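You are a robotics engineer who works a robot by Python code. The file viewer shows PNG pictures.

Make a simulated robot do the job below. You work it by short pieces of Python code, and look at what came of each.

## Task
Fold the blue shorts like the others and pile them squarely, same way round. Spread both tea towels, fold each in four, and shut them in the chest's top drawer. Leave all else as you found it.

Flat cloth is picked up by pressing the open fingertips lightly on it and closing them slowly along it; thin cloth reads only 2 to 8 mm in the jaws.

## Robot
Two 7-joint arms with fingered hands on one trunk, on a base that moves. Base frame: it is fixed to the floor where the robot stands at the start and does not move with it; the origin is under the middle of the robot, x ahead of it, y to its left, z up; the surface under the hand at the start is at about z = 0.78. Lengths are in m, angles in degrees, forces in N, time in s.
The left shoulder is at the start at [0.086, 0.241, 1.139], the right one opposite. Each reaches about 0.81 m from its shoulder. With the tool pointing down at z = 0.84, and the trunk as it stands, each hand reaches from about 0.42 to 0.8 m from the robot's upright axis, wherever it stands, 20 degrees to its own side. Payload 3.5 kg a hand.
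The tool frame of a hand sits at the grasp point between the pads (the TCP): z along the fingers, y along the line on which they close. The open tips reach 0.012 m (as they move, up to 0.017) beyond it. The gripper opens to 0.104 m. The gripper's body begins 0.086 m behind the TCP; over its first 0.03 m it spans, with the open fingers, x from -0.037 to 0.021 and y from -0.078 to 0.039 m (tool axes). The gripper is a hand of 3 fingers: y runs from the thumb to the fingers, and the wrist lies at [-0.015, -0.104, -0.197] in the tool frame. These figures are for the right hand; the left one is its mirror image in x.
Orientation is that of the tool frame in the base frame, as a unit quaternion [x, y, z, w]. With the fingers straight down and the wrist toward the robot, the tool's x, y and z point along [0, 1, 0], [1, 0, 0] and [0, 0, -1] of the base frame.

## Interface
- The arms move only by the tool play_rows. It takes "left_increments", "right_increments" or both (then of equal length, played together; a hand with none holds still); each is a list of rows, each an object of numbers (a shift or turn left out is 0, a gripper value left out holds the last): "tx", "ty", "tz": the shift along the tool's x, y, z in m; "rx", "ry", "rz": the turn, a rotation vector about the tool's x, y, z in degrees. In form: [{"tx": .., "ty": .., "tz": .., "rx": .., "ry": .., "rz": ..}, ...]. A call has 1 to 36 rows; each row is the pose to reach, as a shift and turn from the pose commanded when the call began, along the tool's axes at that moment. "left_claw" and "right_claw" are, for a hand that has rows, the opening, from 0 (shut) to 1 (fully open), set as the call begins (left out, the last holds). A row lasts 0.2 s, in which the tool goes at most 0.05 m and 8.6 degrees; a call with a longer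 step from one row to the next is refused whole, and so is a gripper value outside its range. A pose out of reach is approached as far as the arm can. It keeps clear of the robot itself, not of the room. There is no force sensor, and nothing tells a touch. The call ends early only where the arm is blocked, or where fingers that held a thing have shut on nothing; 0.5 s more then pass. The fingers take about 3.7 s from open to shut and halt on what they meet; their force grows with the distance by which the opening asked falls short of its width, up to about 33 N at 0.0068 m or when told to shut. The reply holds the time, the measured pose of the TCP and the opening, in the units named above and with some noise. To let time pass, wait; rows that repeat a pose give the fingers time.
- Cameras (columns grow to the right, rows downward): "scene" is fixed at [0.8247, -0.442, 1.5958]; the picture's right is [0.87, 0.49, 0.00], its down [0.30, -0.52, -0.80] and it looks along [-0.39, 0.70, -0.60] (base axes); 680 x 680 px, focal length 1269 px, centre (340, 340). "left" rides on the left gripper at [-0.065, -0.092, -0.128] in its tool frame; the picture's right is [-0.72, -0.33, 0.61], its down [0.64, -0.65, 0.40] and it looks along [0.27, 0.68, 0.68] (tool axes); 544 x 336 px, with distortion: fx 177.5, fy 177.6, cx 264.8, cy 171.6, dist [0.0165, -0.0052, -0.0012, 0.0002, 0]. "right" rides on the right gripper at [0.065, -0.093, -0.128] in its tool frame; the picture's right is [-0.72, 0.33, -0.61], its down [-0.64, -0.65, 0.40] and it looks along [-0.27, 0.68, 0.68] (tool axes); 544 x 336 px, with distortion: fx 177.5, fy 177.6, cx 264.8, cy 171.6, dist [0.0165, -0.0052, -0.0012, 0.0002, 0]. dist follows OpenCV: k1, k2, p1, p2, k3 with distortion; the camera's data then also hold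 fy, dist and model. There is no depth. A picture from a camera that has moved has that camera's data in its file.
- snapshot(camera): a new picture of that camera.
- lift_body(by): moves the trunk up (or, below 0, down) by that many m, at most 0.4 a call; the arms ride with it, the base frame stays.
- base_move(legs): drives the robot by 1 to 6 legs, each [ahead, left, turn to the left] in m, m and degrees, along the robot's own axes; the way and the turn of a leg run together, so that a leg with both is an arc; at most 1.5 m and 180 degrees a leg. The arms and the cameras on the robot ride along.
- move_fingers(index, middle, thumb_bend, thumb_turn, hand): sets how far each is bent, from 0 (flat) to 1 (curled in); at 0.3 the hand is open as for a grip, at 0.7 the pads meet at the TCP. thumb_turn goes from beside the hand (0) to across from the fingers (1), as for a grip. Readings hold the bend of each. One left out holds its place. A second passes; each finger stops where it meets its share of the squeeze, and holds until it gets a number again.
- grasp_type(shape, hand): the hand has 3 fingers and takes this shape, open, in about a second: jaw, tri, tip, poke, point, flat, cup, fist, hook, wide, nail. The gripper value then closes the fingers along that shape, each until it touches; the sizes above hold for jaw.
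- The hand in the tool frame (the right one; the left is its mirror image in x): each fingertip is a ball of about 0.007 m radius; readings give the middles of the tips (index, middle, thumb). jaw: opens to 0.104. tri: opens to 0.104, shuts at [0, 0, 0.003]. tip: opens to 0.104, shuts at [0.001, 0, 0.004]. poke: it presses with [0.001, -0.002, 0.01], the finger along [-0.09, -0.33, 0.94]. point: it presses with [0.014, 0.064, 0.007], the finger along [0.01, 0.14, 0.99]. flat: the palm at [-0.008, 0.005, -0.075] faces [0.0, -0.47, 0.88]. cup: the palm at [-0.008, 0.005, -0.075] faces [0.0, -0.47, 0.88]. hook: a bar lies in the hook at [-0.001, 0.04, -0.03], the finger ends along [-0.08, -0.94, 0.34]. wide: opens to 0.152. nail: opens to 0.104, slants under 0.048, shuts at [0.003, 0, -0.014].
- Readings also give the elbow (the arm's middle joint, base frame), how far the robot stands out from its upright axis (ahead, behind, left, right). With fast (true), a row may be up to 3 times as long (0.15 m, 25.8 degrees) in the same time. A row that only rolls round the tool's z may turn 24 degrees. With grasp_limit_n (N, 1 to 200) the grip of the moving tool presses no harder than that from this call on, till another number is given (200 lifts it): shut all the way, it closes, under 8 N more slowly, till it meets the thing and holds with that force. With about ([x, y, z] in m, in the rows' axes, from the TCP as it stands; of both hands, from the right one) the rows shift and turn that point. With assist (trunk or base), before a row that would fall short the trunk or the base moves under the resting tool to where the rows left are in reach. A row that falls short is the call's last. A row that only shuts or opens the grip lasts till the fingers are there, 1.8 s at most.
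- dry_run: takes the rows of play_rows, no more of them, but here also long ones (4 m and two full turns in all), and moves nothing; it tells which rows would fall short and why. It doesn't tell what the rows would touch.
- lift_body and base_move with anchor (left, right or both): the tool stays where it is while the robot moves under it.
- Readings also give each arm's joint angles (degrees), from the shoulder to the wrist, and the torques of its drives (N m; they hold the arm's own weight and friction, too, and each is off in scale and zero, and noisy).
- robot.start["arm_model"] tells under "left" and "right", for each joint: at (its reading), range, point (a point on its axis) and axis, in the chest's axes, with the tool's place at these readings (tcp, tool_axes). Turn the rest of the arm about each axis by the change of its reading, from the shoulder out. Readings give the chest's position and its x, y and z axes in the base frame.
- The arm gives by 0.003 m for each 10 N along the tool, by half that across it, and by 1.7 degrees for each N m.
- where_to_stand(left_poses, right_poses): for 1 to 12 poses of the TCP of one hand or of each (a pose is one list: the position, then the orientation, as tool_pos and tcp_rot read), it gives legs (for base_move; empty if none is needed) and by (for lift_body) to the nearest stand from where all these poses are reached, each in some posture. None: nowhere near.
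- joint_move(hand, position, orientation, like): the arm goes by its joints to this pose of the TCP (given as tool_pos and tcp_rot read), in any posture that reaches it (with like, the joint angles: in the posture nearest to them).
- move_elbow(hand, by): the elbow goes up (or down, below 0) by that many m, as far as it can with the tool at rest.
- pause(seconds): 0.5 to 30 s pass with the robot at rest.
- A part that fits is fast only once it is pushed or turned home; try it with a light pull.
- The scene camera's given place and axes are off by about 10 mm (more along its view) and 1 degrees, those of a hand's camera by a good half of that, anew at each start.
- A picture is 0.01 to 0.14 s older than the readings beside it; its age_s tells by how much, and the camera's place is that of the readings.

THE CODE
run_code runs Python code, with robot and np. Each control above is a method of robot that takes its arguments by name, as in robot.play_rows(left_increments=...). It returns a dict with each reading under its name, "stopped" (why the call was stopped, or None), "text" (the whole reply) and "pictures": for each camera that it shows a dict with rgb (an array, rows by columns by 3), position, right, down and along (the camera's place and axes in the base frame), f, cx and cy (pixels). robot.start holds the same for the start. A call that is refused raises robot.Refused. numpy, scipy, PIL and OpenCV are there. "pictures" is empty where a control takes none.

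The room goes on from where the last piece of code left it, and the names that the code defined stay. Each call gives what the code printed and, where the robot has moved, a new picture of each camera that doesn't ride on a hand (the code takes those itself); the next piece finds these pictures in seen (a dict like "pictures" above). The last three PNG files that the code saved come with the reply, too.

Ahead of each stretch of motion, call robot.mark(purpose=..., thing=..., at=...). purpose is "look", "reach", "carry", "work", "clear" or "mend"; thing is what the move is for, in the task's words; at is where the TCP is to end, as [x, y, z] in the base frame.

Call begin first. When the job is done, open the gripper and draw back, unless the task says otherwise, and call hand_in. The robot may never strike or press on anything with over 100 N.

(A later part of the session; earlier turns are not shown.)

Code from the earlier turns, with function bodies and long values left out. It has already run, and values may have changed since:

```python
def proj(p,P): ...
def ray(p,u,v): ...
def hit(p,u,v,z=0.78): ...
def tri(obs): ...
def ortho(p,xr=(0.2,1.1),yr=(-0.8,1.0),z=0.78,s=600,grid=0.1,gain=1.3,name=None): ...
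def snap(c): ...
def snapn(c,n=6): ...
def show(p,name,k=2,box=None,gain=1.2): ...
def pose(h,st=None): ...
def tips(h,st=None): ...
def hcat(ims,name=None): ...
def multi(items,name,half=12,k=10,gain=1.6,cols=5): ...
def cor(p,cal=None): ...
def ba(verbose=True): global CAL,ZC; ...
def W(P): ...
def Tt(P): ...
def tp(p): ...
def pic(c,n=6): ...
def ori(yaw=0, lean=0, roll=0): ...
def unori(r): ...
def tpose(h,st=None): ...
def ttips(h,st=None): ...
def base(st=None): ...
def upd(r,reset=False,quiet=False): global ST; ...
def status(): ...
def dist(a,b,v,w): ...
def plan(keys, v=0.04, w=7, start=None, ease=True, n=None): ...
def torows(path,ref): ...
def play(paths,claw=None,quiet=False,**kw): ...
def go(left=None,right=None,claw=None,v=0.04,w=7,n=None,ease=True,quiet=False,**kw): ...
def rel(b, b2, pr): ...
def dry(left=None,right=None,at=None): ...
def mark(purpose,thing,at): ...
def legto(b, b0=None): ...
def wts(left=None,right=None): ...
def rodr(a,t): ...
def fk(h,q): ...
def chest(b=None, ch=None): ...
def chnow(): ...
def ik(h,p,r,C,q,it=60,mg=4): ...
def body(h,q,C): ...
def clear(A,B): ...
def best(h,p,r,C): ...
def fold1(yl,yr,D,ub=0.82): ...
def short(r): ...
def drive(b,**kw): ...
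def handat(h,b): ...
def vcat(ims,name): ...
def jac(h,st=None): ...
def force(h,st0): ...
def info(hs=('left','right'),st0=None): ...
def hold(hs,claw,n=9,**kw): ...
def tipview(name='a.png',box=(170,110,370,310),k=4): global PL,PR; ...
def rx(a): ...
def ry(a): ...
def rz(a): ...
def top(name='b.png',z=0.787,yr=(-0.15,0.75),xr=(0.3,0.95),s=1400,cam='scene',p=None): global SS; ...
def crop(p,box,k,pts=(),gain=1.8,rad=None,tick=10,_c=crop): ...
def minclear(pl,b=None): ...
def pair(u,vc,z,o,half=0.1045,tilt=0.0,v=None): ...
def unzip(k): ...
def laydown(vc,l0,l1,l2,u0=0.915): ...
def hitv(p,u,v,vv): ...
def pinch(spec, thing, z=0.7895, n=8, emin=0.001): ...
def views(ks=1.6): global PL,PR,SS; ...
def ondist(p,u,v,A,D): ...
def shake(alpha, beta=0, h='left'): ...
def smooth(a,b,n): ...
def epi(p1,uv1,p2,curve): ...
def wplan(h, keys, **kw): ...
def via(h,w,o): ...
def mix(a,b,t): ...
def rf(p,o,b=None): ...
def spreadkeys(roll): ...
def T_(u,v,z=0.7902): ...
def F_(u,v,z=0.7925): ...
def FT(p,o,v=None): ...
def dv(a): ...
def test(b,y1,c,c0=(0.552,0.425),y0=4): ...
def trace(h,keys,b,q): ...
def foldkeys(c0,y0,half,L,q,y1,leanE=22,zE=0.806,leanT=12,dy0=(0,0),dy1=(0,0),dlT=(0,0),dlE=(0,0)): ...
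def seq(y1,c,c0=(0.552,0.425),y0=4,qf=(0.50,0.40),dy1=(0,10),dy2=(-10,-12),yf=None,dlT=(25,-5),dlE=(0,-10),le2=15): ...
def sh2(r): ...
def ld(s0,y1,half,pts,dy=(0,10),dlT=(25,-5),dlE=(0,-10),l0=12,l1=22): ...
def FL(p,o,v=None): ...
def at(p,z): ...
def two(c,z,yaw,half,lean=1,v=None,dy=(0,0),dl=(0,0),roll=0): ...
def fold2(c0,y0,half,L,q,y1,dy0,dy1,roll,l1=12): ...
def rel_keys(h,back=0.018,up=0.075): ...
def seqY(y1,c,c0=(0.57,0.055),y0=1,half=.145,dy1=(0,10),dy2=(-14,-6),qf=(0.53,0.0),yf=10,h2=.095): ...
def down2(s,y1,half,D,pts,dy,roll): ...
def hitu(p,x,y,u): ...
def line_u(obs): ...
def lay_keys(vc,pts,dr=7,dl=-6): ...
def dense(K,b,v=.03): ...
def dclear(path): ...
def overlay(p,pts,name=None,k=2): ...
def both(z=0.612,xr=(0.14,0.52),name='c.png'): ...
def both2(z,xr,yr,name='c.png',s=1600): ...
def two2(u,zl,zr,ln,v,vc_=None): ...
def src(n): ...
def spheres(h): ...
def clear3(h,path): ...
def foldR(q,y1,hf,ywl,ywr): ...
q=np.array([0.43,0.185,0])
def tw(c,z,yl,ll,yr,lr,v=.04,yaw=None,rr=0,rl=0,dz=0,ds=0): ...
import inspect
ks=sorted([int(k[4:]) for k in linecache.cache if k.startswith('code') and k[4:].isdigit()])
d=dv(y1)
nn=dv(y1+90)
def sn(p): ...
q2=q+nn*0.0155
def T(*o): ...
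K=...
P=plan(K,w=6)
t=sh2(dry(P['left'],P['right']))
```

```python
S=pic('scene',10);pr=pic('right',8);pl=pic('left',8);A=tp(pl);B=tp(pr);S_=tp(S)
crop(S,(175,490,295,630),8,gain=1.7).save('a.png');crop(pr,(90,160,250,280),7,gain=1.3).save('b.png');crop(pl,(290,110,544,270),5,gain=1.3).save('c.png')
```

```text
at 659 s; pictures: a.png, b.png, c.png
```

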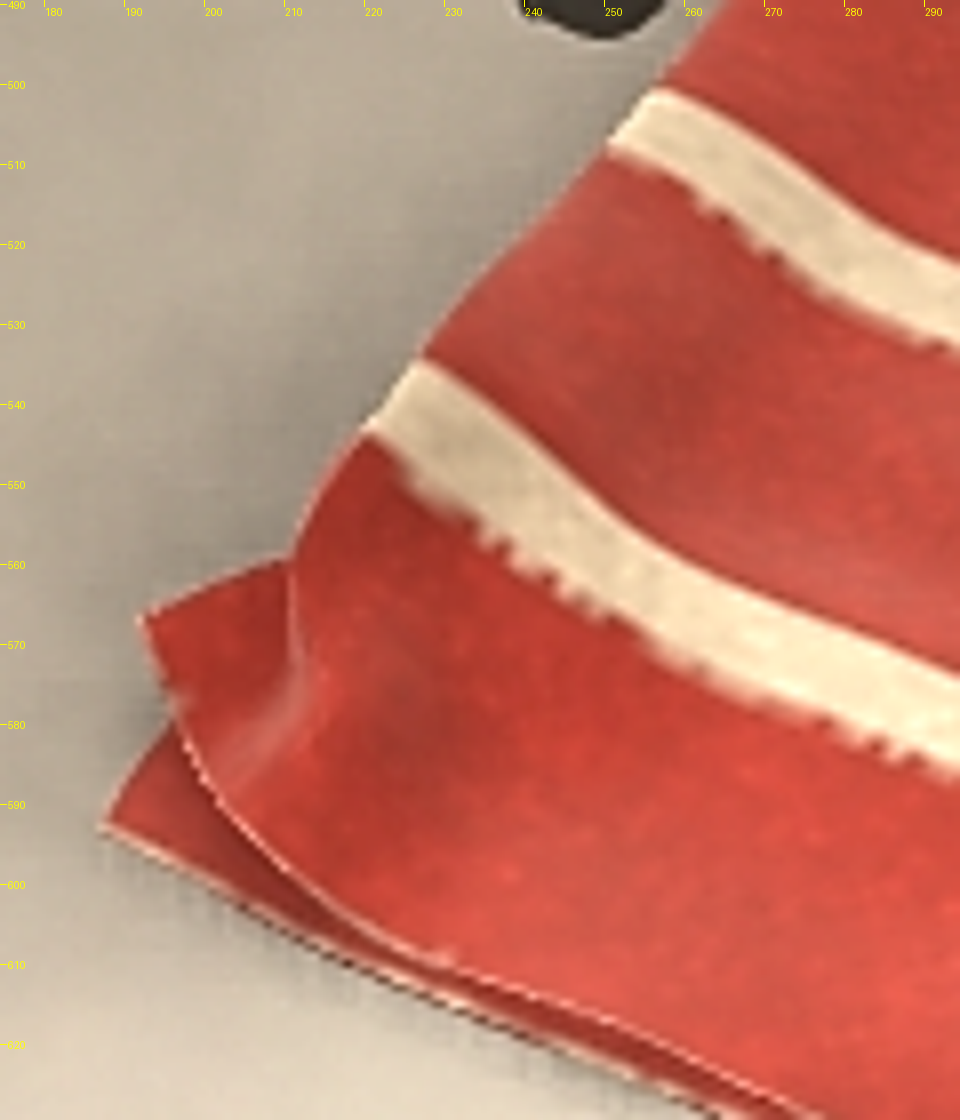

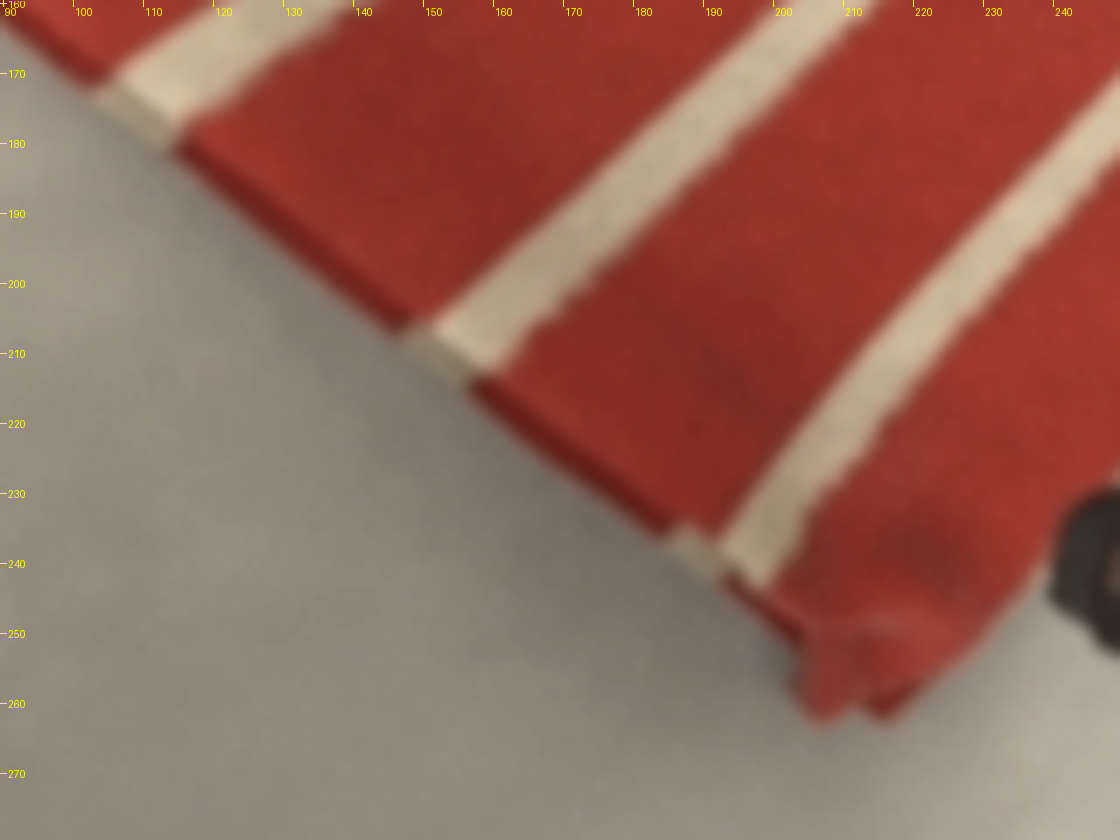

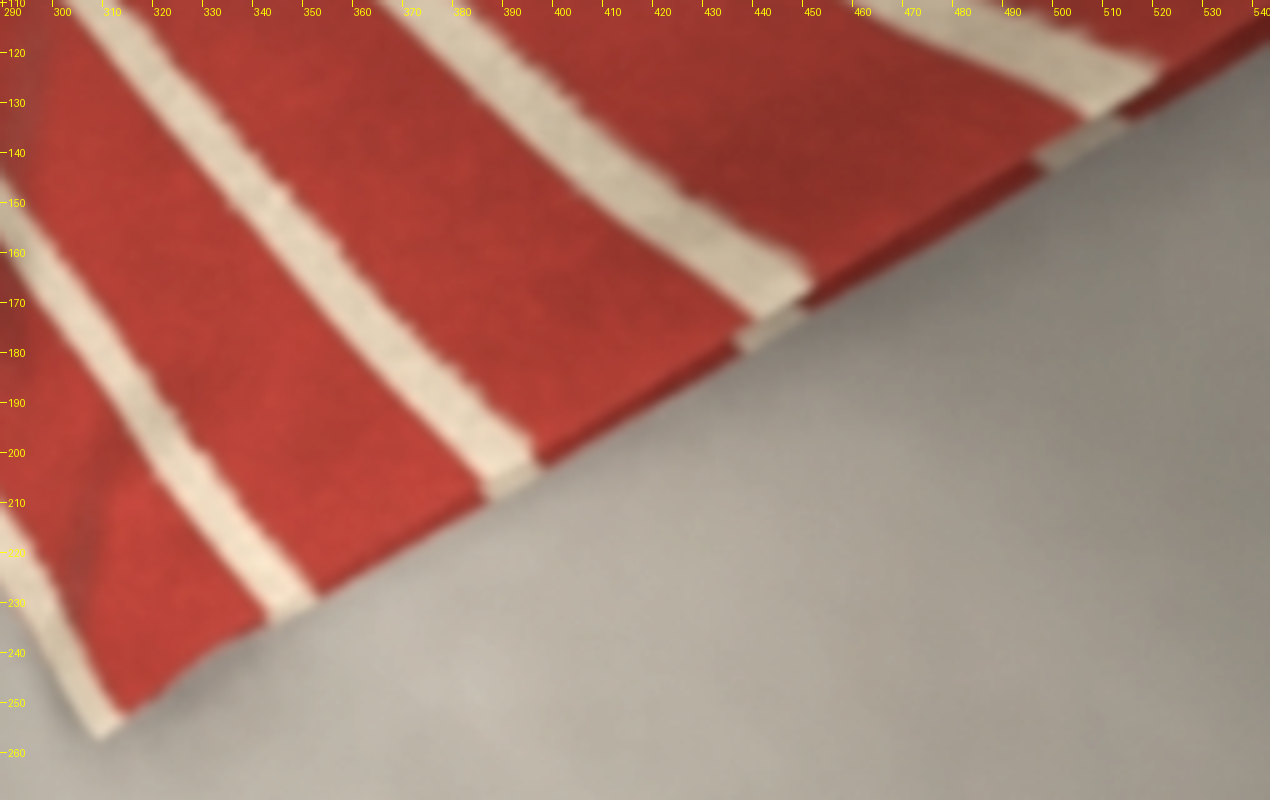

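```python
print([sn(hit(S_,*p_,z=.783)) for p_ in [(187,593),(300,646),(568,430)]],sn(tri([(A,309,257),(S_,361,364)])[0]))
M=q+d*.107+nn*(-0.003);print(M)
for b in [(0.04,-0.19,47),(0.03,-0.2,50),(0.02,-0.17,45),(0.03,-0.15,42),(0.0,-0.2,48)]:
    K=unzip([two(M,z_,74,0.082,2,dy=(-6,3),roll=2) for z_ in (0.85,0.789,0.9,1.0)])
    print(b,sh2(dry(K['left'],K['right'],at=b)))
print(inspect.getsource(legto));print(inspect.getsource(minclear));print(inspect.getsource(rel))
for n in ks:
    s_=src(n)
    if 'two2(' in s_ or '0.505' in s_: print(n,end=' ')
```

```text
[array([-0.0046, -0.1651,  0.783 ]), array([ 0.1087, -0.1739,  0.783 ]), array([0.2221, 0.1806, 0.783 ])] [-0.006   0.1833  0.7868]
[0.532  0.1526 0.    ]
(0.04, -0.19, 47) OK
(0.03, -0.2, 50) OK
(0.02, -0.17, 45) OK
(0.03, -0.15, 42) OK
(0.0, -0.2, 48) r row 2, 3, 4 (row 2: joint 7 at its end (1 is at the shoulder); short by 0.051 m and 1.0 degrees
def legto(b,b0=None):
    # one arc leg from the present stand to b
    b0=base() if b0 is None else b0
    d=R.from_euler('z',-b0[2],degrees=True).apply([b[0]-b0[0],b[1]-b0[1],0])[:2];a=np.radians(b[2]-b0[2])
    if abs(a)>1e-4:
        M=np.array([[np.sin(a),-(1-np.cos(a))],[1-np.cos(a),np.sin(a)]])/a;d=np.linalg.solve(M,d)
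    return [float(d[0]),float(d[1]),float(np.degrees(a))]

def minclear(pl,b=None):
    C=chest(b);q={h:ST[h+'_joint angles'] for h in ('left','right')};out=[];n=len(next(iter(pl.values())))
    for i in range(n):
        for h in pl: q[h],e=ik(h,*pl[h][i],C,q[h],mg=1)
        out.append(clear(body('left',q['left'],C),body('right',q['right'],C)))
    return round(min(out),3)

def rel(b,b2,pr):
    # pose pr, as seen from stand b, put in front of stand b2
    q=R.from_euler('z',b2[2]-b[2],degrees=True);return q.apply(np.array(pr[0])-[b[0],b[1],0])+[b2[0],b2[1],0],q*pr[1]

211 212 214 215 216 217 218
at 659 s; pictures: scene
```

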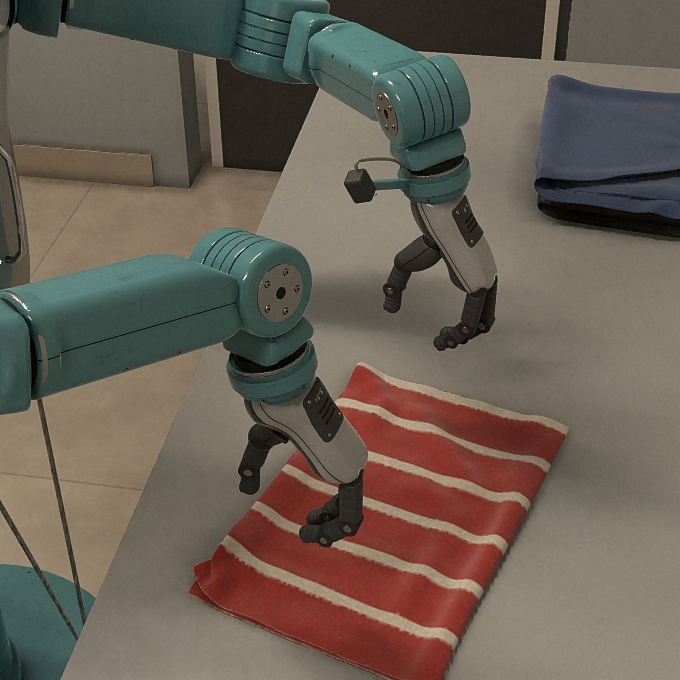

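```python
b1=np.array([0.032,-0.18,46])
mark('reach','red tea towel',np.r_[M[:2]+dv(164)[:2]*.082,.79])
r=drive(b1);print(r['stopped'],base())
K=unzip([two(M,0.862,74,0.082,2,dy=(-6,3),roll=2),two(M,0.825,74,0.082,2,dy=(-6,3),roll=2,v=.02)])
P=plan(K);K2=unzip([two(M,z_,74,0.082,2,dy=(-6,3),roll=2) for z_ in (0.789,0.9,1.0)])
t=sh2(dry(P['left']+K2['left'],P['right']+K2['right']));print(len(P['left']),minclear(P),t)
if t=='OK':
    play(P);info()
    pr=pic('right',4);pl=pic('left',4);S=pic('scene',4);A=tp(pl);B=tp(pr);S_=tp(S)
    overlay(pl,[],'a.png');overlay(pr,[],'b.png');both2(.786,(0.36,0.72),(-0.05,0.40))
```

```text
left [0.3515 0.3119 0.885 ] [ 38.3 -25.    0.1] err mm [0. 0. 0.] w 0.0437 tipz [0.8696 0.8692 0.8946] elb [0.06 0.31 1.07]
right [0.5168 0.0872 0.8853] [ 42.3 -25.1   0.2] err mm [0. 0. 0.] w 0.044 tipz [0.8696 0.8692 0.8954] elb [ 0.56 -0.2   1.16]
t 662.4 base [ 0.0369 -0.1802 47.    ] chest [ 0.0807 -0.1302  1.1422]
clock: 662.4
None [ 0.0369 -0.1802 47.    ]
12 0.009 OK
left [0.4539 0.1753 0.8245] [68.3  2.  -1.8] err mm [ 0.7  0.1 -0.5] w 0.0437 tipz [0.822  0.8214 0.8202] elb [0.15 0.22 1.04]
right [0.6118 0.1307 0.8252] [76.8  1.9  1.9] err mm [1.  0.7 0.2] w 0.044 tipz [0.8223 0.8217 0.8213] elb [ 0.57 -0.25  1.1 ]
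t 665.9 base [ 0.037  -0.1806 47.    ] chest [ 0.0815 -0.1307  1.1418]
  left cmdz 0.8250 err [ 0.7  0.1 -0.5] w 0.0437 tips [[28.6, 3.7], [29.4, 3.8], [-29.9, 3.3]] low [0.815  0.8144 0.8132] F 
  right cmdz 0.8250 err [1.  0.7 0.2] w 0.044 tips [[28.5, 4.0], [29.2, 4.1], [-30.0, 2.9]] low [0.8153 0.8147 0.8143] F
at 666 s; pictures: scene, a.png, b.png, c.png
```

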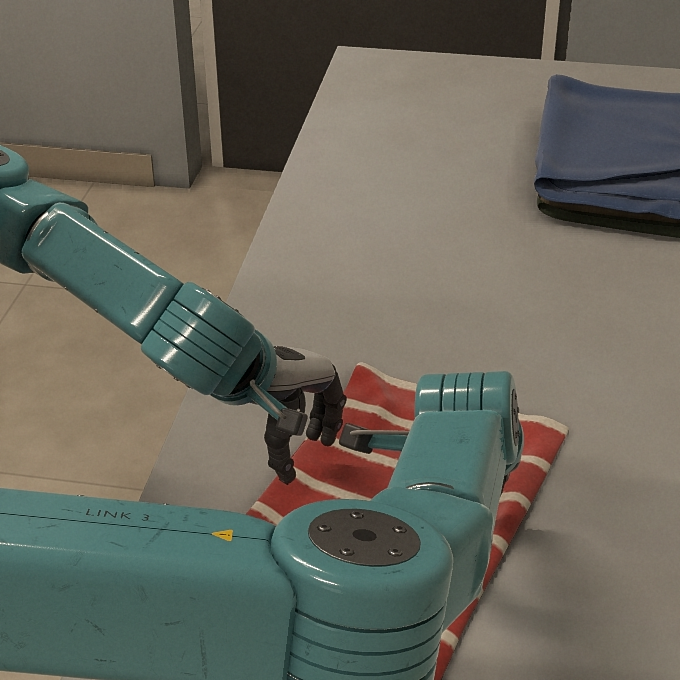

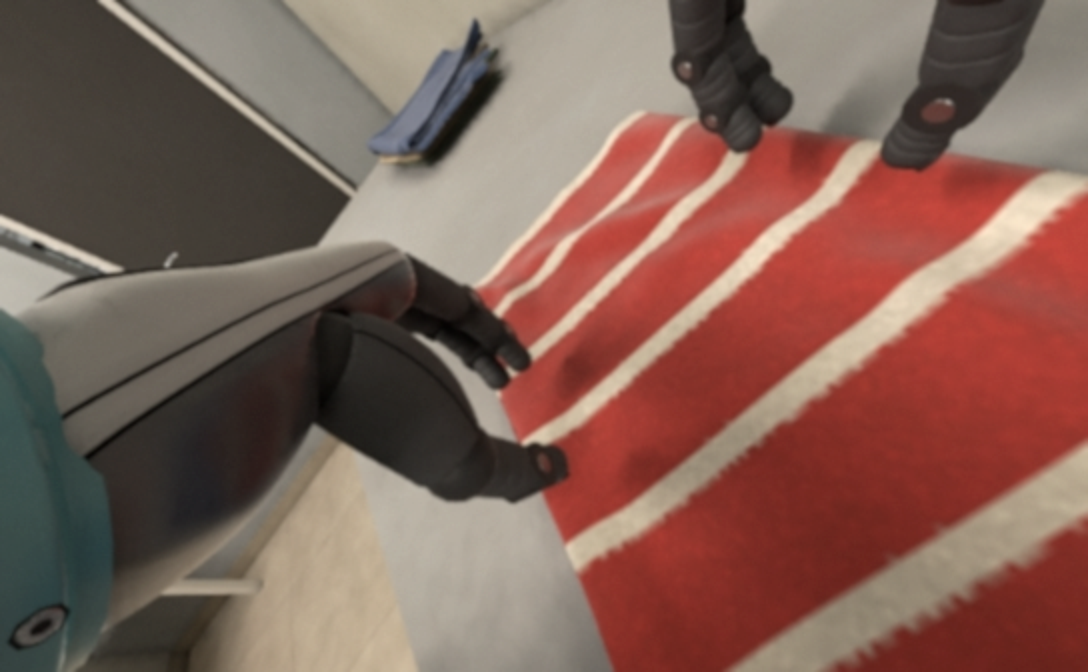

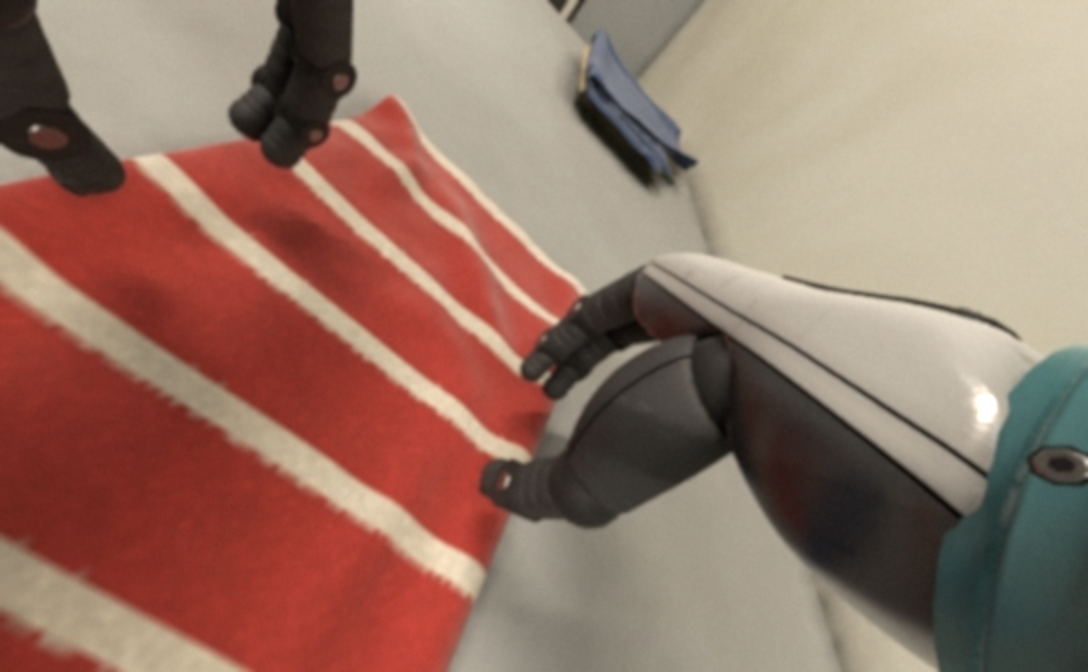

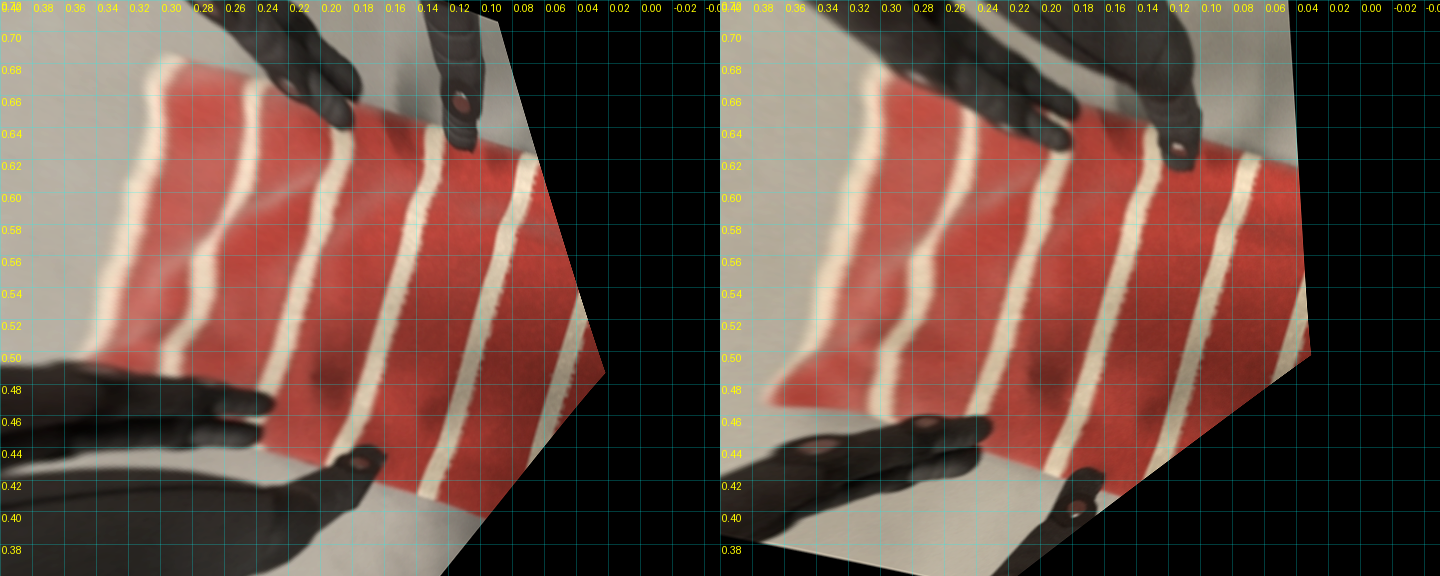

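```python
gl,gr=two(M,0.79,74,0.082,2,dy=(-6,3),roll=2)
ok=pinch({'left':(gl[0],gl[1]),'right':(gr[0],gr[1])},'red tea towel',z=0.7900,n=9,emin=0.0005);print(ok)
pr=pic('right',3);pl=pic('left',3);overlay(pl,[],'a.png');overlay(pr,[],'b.png')
```

```text
left cmdz 0.7900 err [ 1.  -0.8  3.9] w 0.0442 tips [[28.6, 3.7], [29.4, 3.8], [-30.3, 3.1]] low [0.7843 0.7837 0.7828] F 
  right cmdz 0.7900 err [0.2 0.6 3.7] w 0.0442 tips [[28.5, 4.0], [29.2, 4.1], [-30.0, 2.9]] low [0.7838 0.7832 0.7828] F 
  left cmdz 0.7900 err [ 1.7 -0.6  4.9] w 0.0 tips [[1.6, 4.0], [3.8, 4.5], [-12.6, 2.6]] low [0.7842 0.7832 0.7848] F 
  right cmdz 0.7900 err [-0.2  1.6  4.7] w 0.0 tips [[1.2, 4.2], [3.6, 4.3], [-12.5, 3.0]] low [0.7838 0.7832 0.7842] F 
True
at 671 s; pictures: scene, a.png, b.png
```

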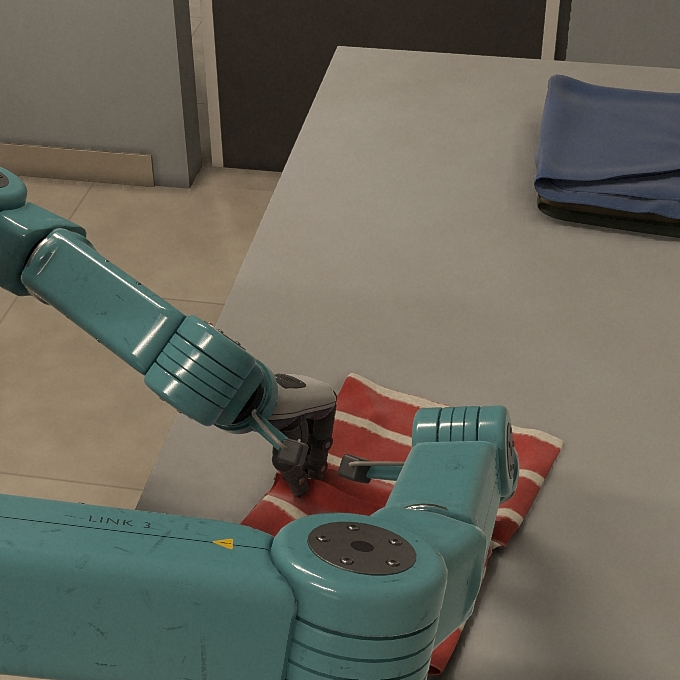

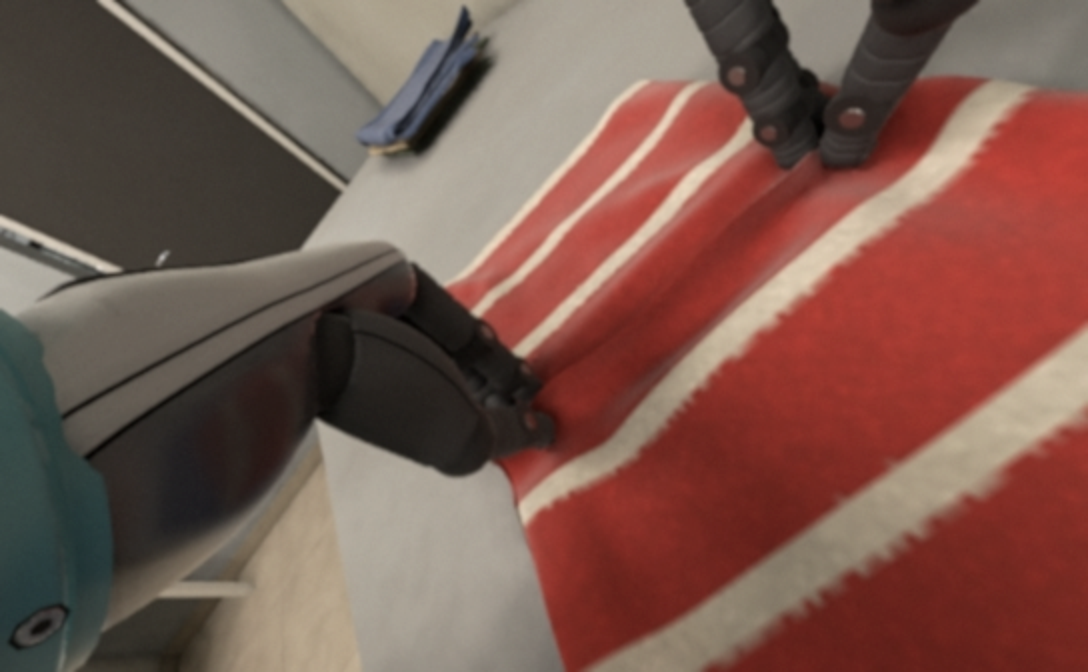

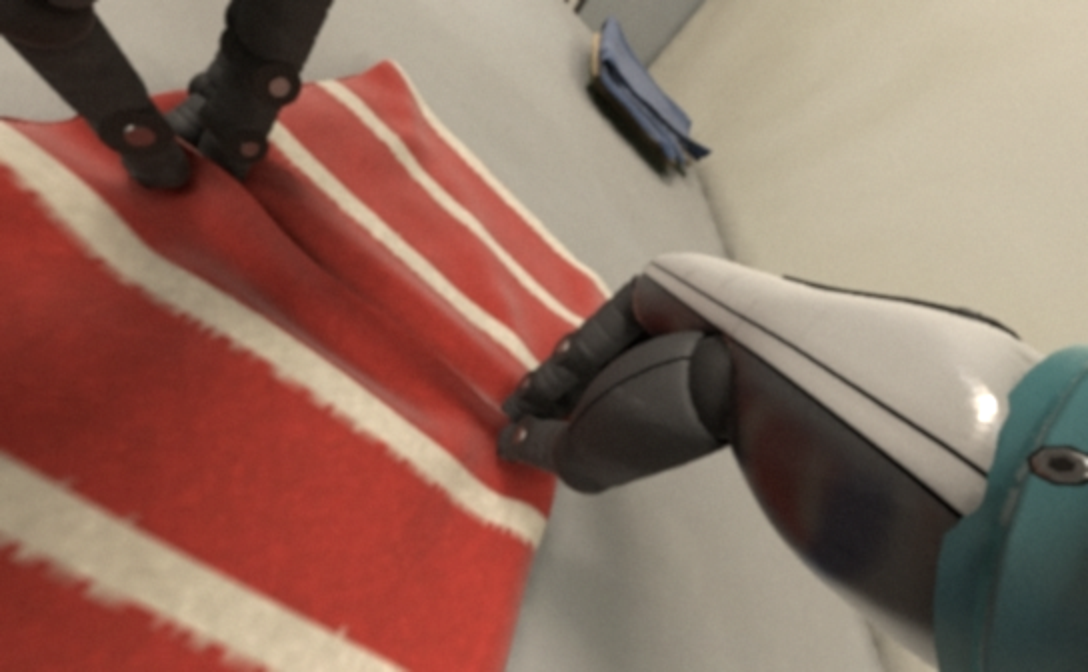

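```python
pr=pic('right',6);pl=pic('left',6);both2(.786,(0.40,0.68),(0.02,0.32),name='c.png',s=2300)
K=unzip([two(M,0.835,74,0.082,2,dy=(-6,3),roll=2,v=.012)])
P=plan(K);t=sh2(dry(P['left'],P['right']));print(len(P['left']),minclear(P),t)
if t=='OK':
    mark('work','red tea towel',np.r_[K['left'][-1][0][:2],1.0]);play(P);info()
    pr=pic('right',3);pl=pic('left',3);overlay(pl,[],'a.png');overlay(pr,[],'b.png')
```

```text
6 0.008 OK
left [0.4542 0.1748 0.8349] [68.3  2.1 -1.9] err mm [ 1.  -0.4 -0.1] w 0.0 tipz [0.8312 0.83   0.8319] elb [0.15 0.22 1.04]
right [0.6108 0.1307 0.8354] [76.8  2.   1.9] err mm [-0.   0.6  0.4] w 0.0 tipz [0.8305 0.8313 0.832 ] elb [ 0.57 -0.25  1.11]
t 672.8 base [ 0.037  -0.1806 47.    ] chest [ 0.0814 -0.1308  1.142 ]
  left cmdz 0.8350 err [ 1.  -0.4 -0.1] w 0.0 tips [[1.6, 4.0], [2.6, 4.6], [-12.6, 2.6]] low [0.8242 0.823  0.8249] F 
  right cmdz 0.8350 err [-0.   0.6  0.4] w 0.0 tips [[2.3, 5.2], [2.7, 3.8], [-12.5, 3.0]] low [0.8235 0.8243 0.825 ] F
at 673 s; pictures: scene, c.png, a.png, b.png
```

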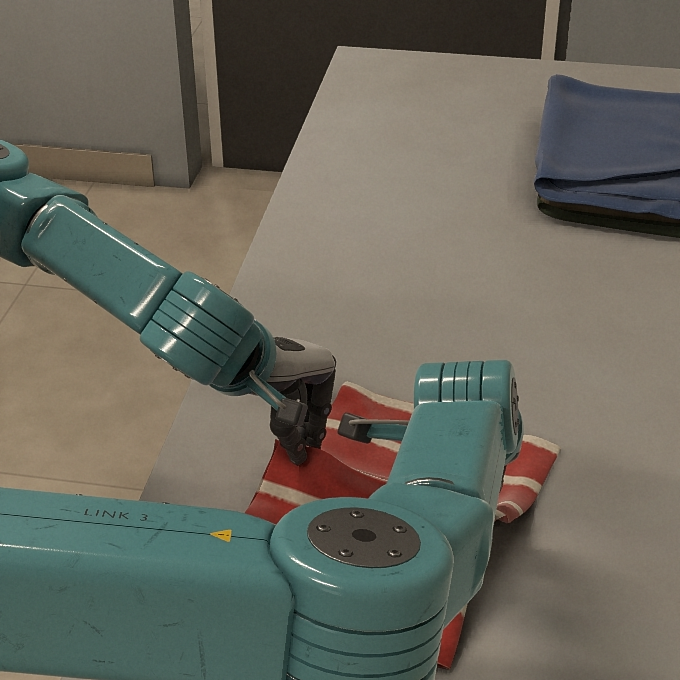

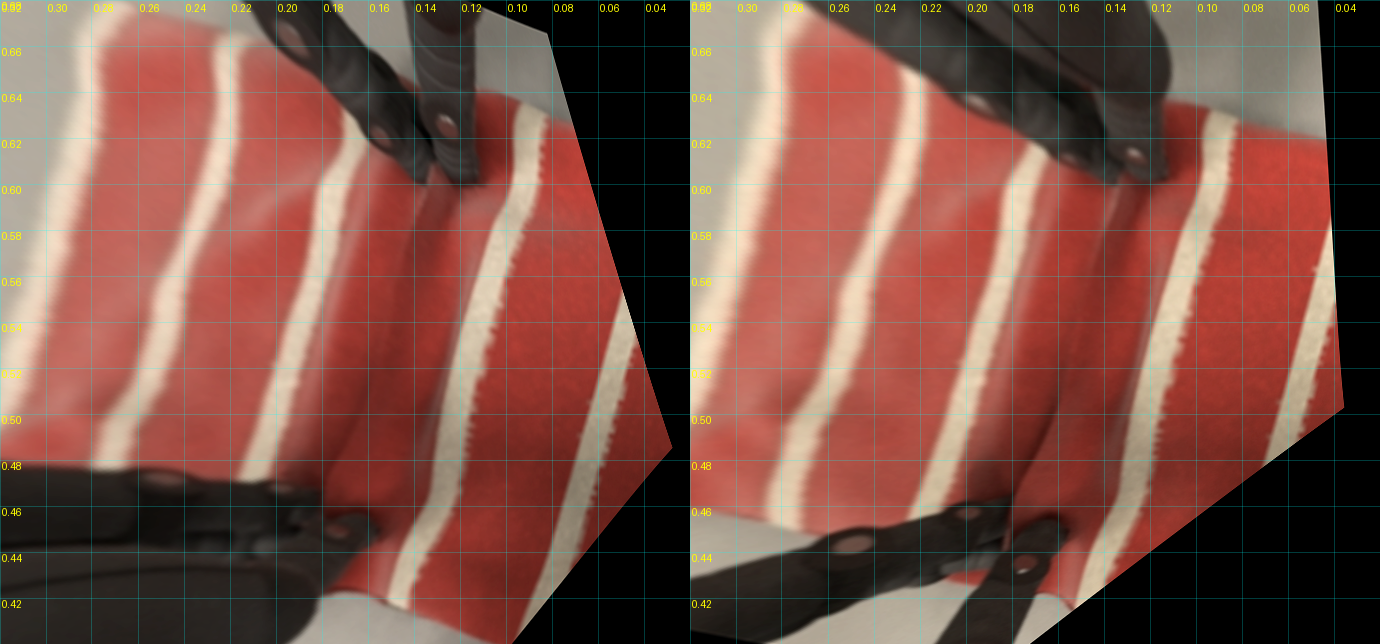

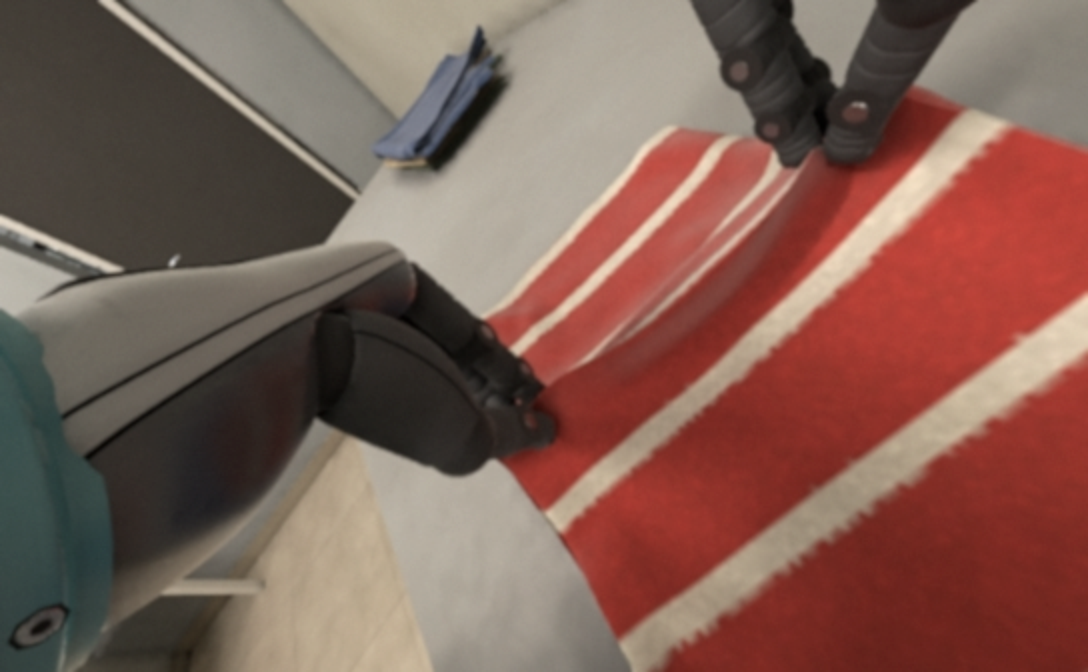

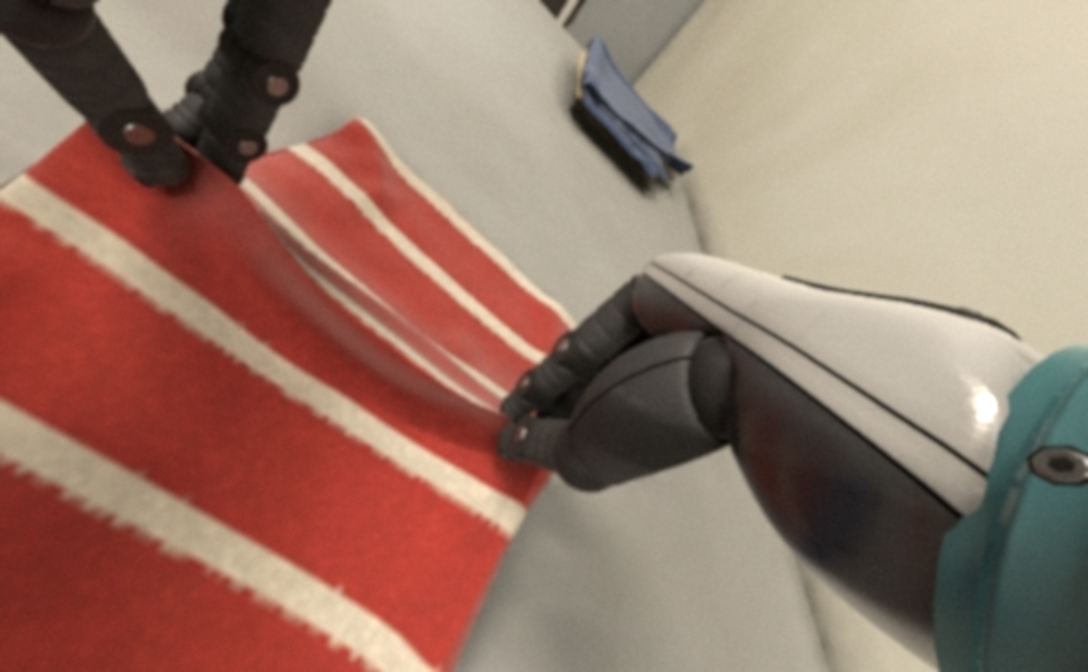

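```python
K=unzip([two(M,0.91,74,0.0825,2,dy=(-6,3),roll=2,v=.02),two(M,0.995,74,0.083,1,dy=(-6,4),roll=2,v=.02)])
P=plan(K);t=sh2(dry(P['left'],P['right']));print(len(P['left']),minclear(P),t)
if t=='OK':
    play(P);info()
    pr=pic('right',3);pl=pic('left',3);overlay(pl,[],'a.png');overlay(pr,[],'b.png')
```

```text
10 0.008 OK
left [0.4536 0.1753 0.9945] [68.3  1.3 -2.1] err mm [ 1.3 -0.2 -0.5] w 0.0 tipz [0.9908 0.989  0.9916] elb [0.16 0.23 1.18]
right [0.6116 0.1304 0.9953] [78.1  1.1  1.9] err mm [-0.2  0.7  0.3] w 0.0 tipz [0.9912 0.9912 0.992 ] elb [ 0.57 -0.26  1.18]
t 675.3 base [ 0.037  -0.1806 47.    ] chest [ 0.0816 -0.1307  1.142 ]
  left cmdz 0.9950 err [ 1.3 -0.2 -0.5] w 0.0 tips [[1.6, 4.0], [2.8, 5.2], [-12.6, 2.6]] low [0.9838 0.982  0.9846] F 
  right cmdz 0.9950 err [-0.2  0.7  0.3] w 0.0 tips [[2.3, 4.4], [2.7, 3.8], [-12.5, 3.0]] low [0.9842 0.9842 0.985 ] F
at 678 s; pictures: scene, a.png, b.png
```

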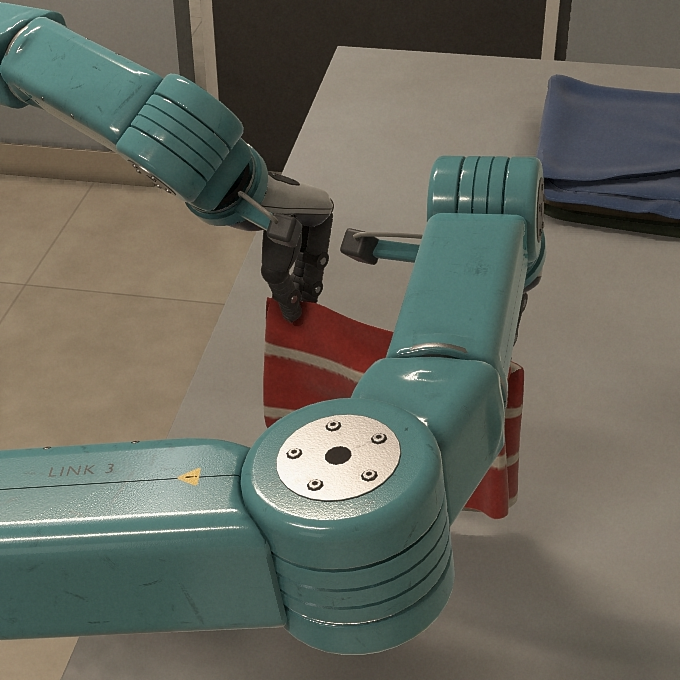

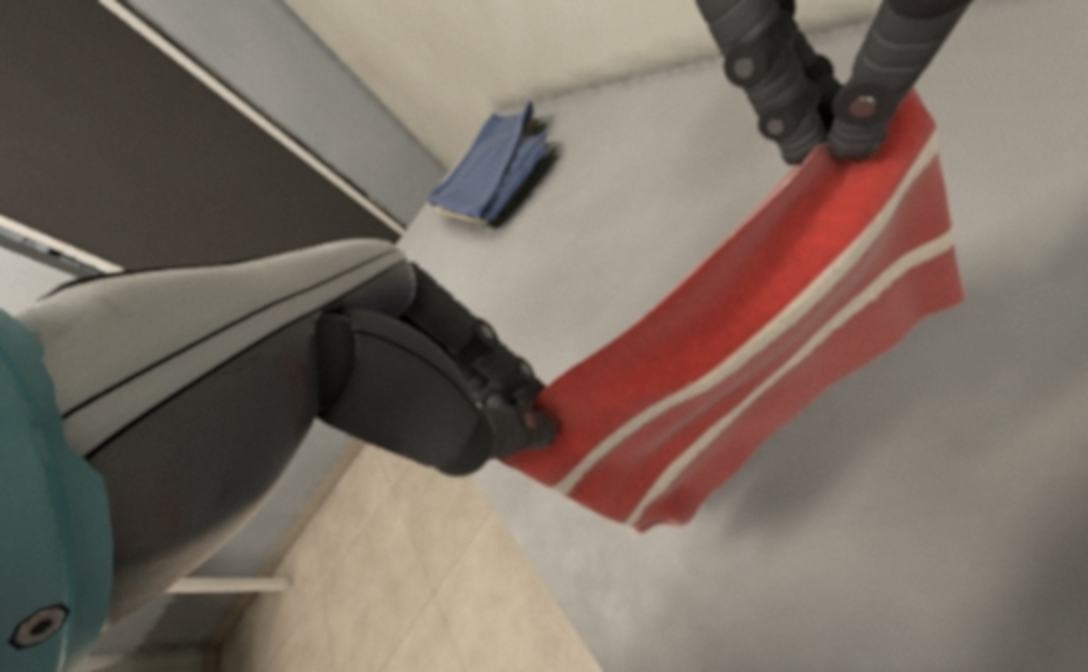

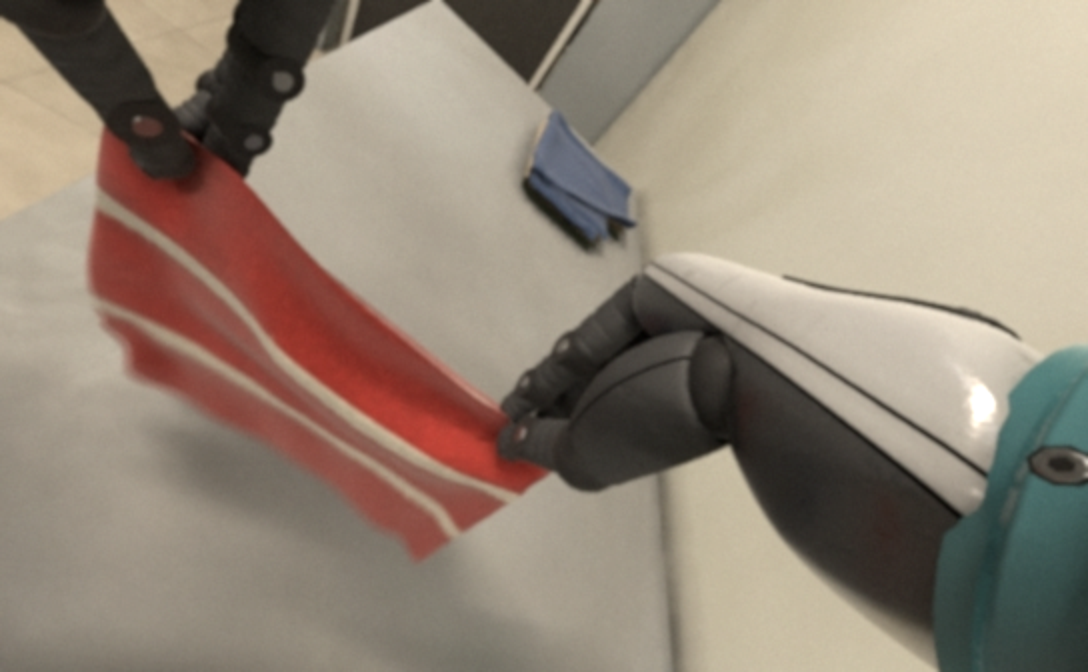

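```python
half=0.083
b=base();cc=b[:2]+dv(b[2])[:2]*.505+dv(b[2]+90)[:2]*.118;print(cc)
K=unzip([two((M[:2]+cc)/2,1.008,60,half,1,v=.03,dy=(-6,6),roll=2),two(cc,1.012,b[2],half,0,v=.03,dy=(-6,7),roll=2)])
P=plan(K,w=5);t=sh2(dry(P['left'],P['right']));print(len(P['left']),minclear(P),t)
print([round(float(np.linalg.norm(a[0]-b_[0]))/2,4) for a,b_ in zip(P['left'],P['right'])])
if t=='OK':
    mark('carry','red tea towel',[0.385,-0.72+half,0.652]);play(P);info()
    pr=pic('right',3);pl=pic('left',3);overlay(pl,[],'a.png');overlay(pr,[],'b.png')
```

```text
[0.2952 0.2692]
11 0.012 OK
[0.083, 0.0829, 0.0829, 0.0829, 0.083, 0.083, 0.083, 0.0831, 0.0831, 0.083, 0.083]
left [0.2345 0.3244 1.0117] [41.2  0.  -1.9] err mm [ 0.  -1.4 -0.3] w 0.0 tipz [1.0079 1.0069 1.0085] elb [-0.12  0.35  1.16]
right [0.3558 0.2132 1.0127] [54.2  0.4  2. ] err mm [-0.   0.6  0.7] w 0.0 tipz [1.0093 1.0085 1.0096] elb [ 0.49 -0.1   1.24]
t 680.6 base [ 0.037  -0.1806 47.    ] chest [ 0.0812 -0.1309  1.1423]
  left cmdz 1.0120 err [ 0.  -1.4 -0.3] w 0.0 tips [[1.6, 4.0], [1.4, 4.5], [-13.1, 3.3]] low [1.0009 0.9999 1.0015] F 
  right cmdz 1.0120 err [-0.   0.6  0.7] w 0.0 tips [[0.2, 3.7], [2.7, 3.8], [-12.5, 3.0]] low [1.0023 1.0015 1.0026] F
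at 681 s; pictures: scene, a.png, b.png
```

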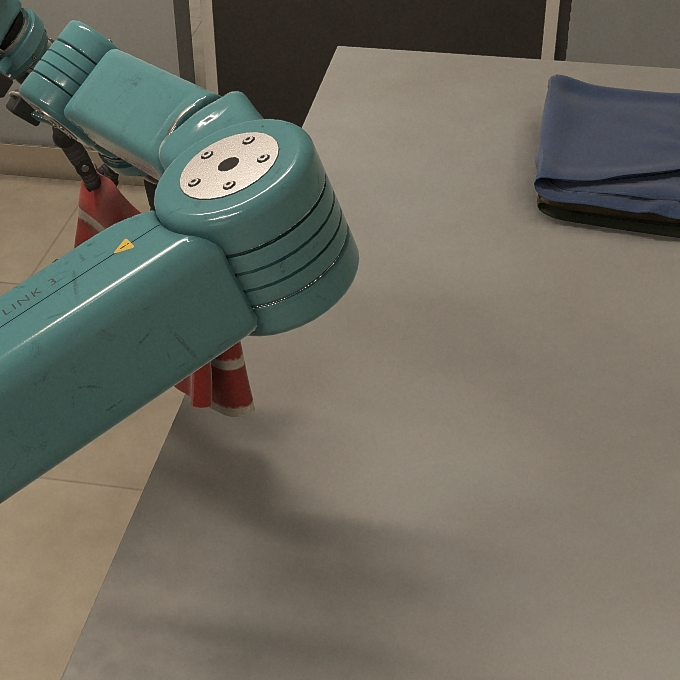

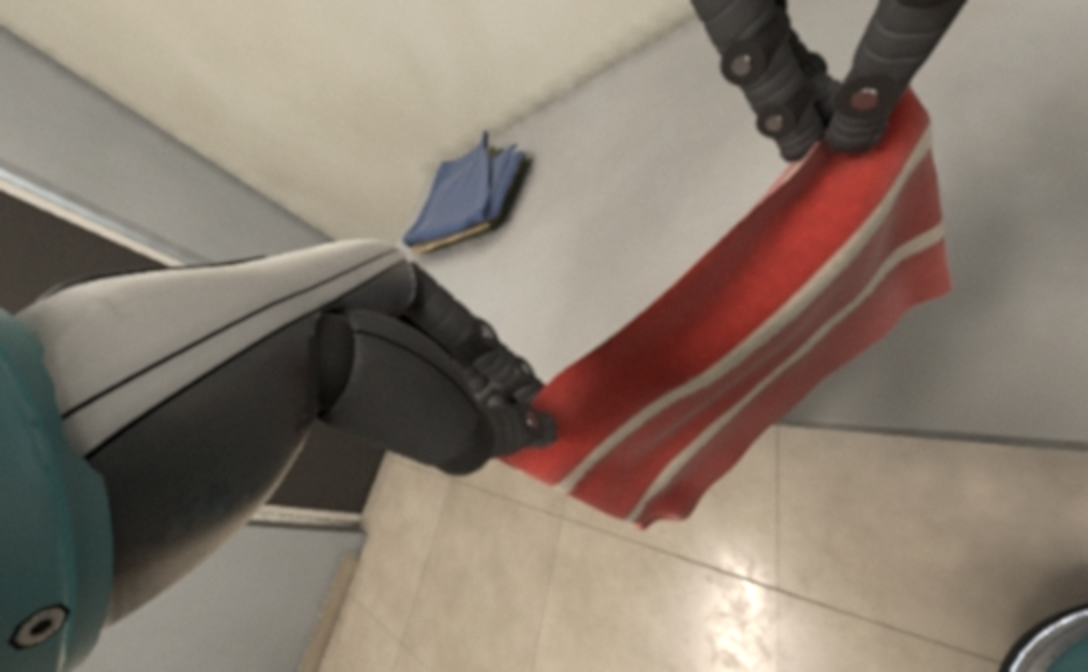

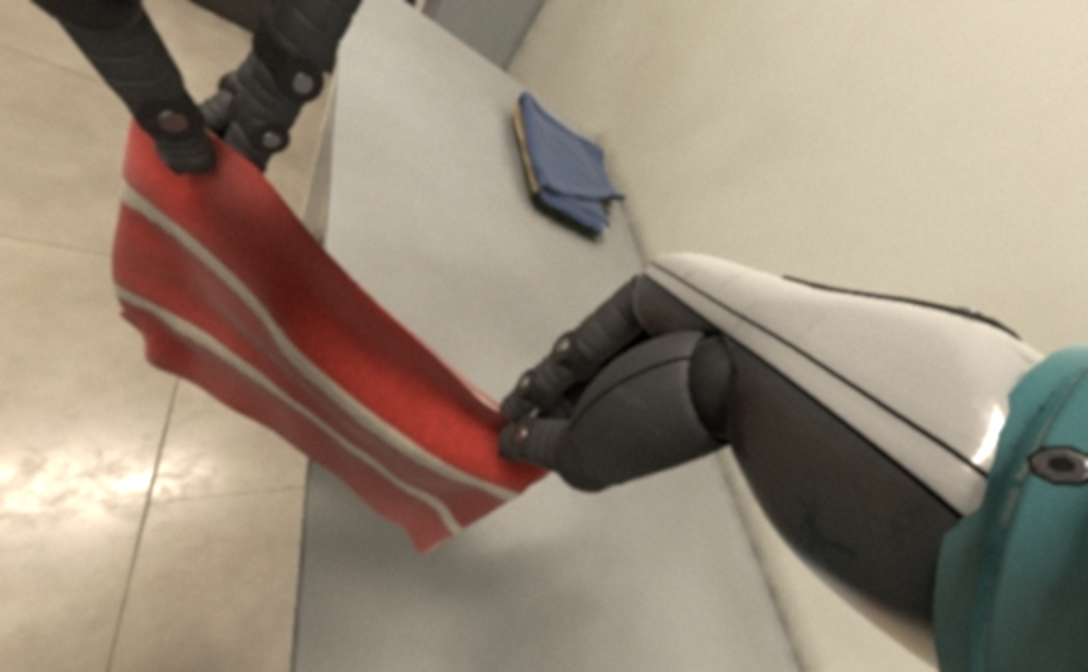

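```python
b1=np.array([-0.14,-0.15,0.5])
r=drive(b1);print(r['stopped'],base())
S=pic('scene',8);pr=pic('right',3);pl=pic('left',3);S_=tp(S);A=tp(pl);B=tp(pr)
crop(S,(60,300,360,680),3,gain=1.8,tick=20).save('c.png')
```

```text
left [0.3596 0.0613 1.0114] [-4.8 -0.1 -1.8] err mm [0. 0. 0.] w 0.0 tipz [1.0076 1.0072 1.0087] elb [0.13 0.33 1.16]
right [ 0.3644 -0.1033  1.0116] [8.2 0.2 2. ] err mm [0. 0. 0.] w 0.0 tipz [1.0082 1.0057 1.0081] elb [ 0.24 -0.42  1.24]
t 684.0 base [-0.1429 -0.1455  0.7   ] chest [-0.0737 -0.1448  1.1423]
clock: 684.0
None [-0.1429 -0.1455  0.7   ]
at 685 s; pictures: scene, c.png
```

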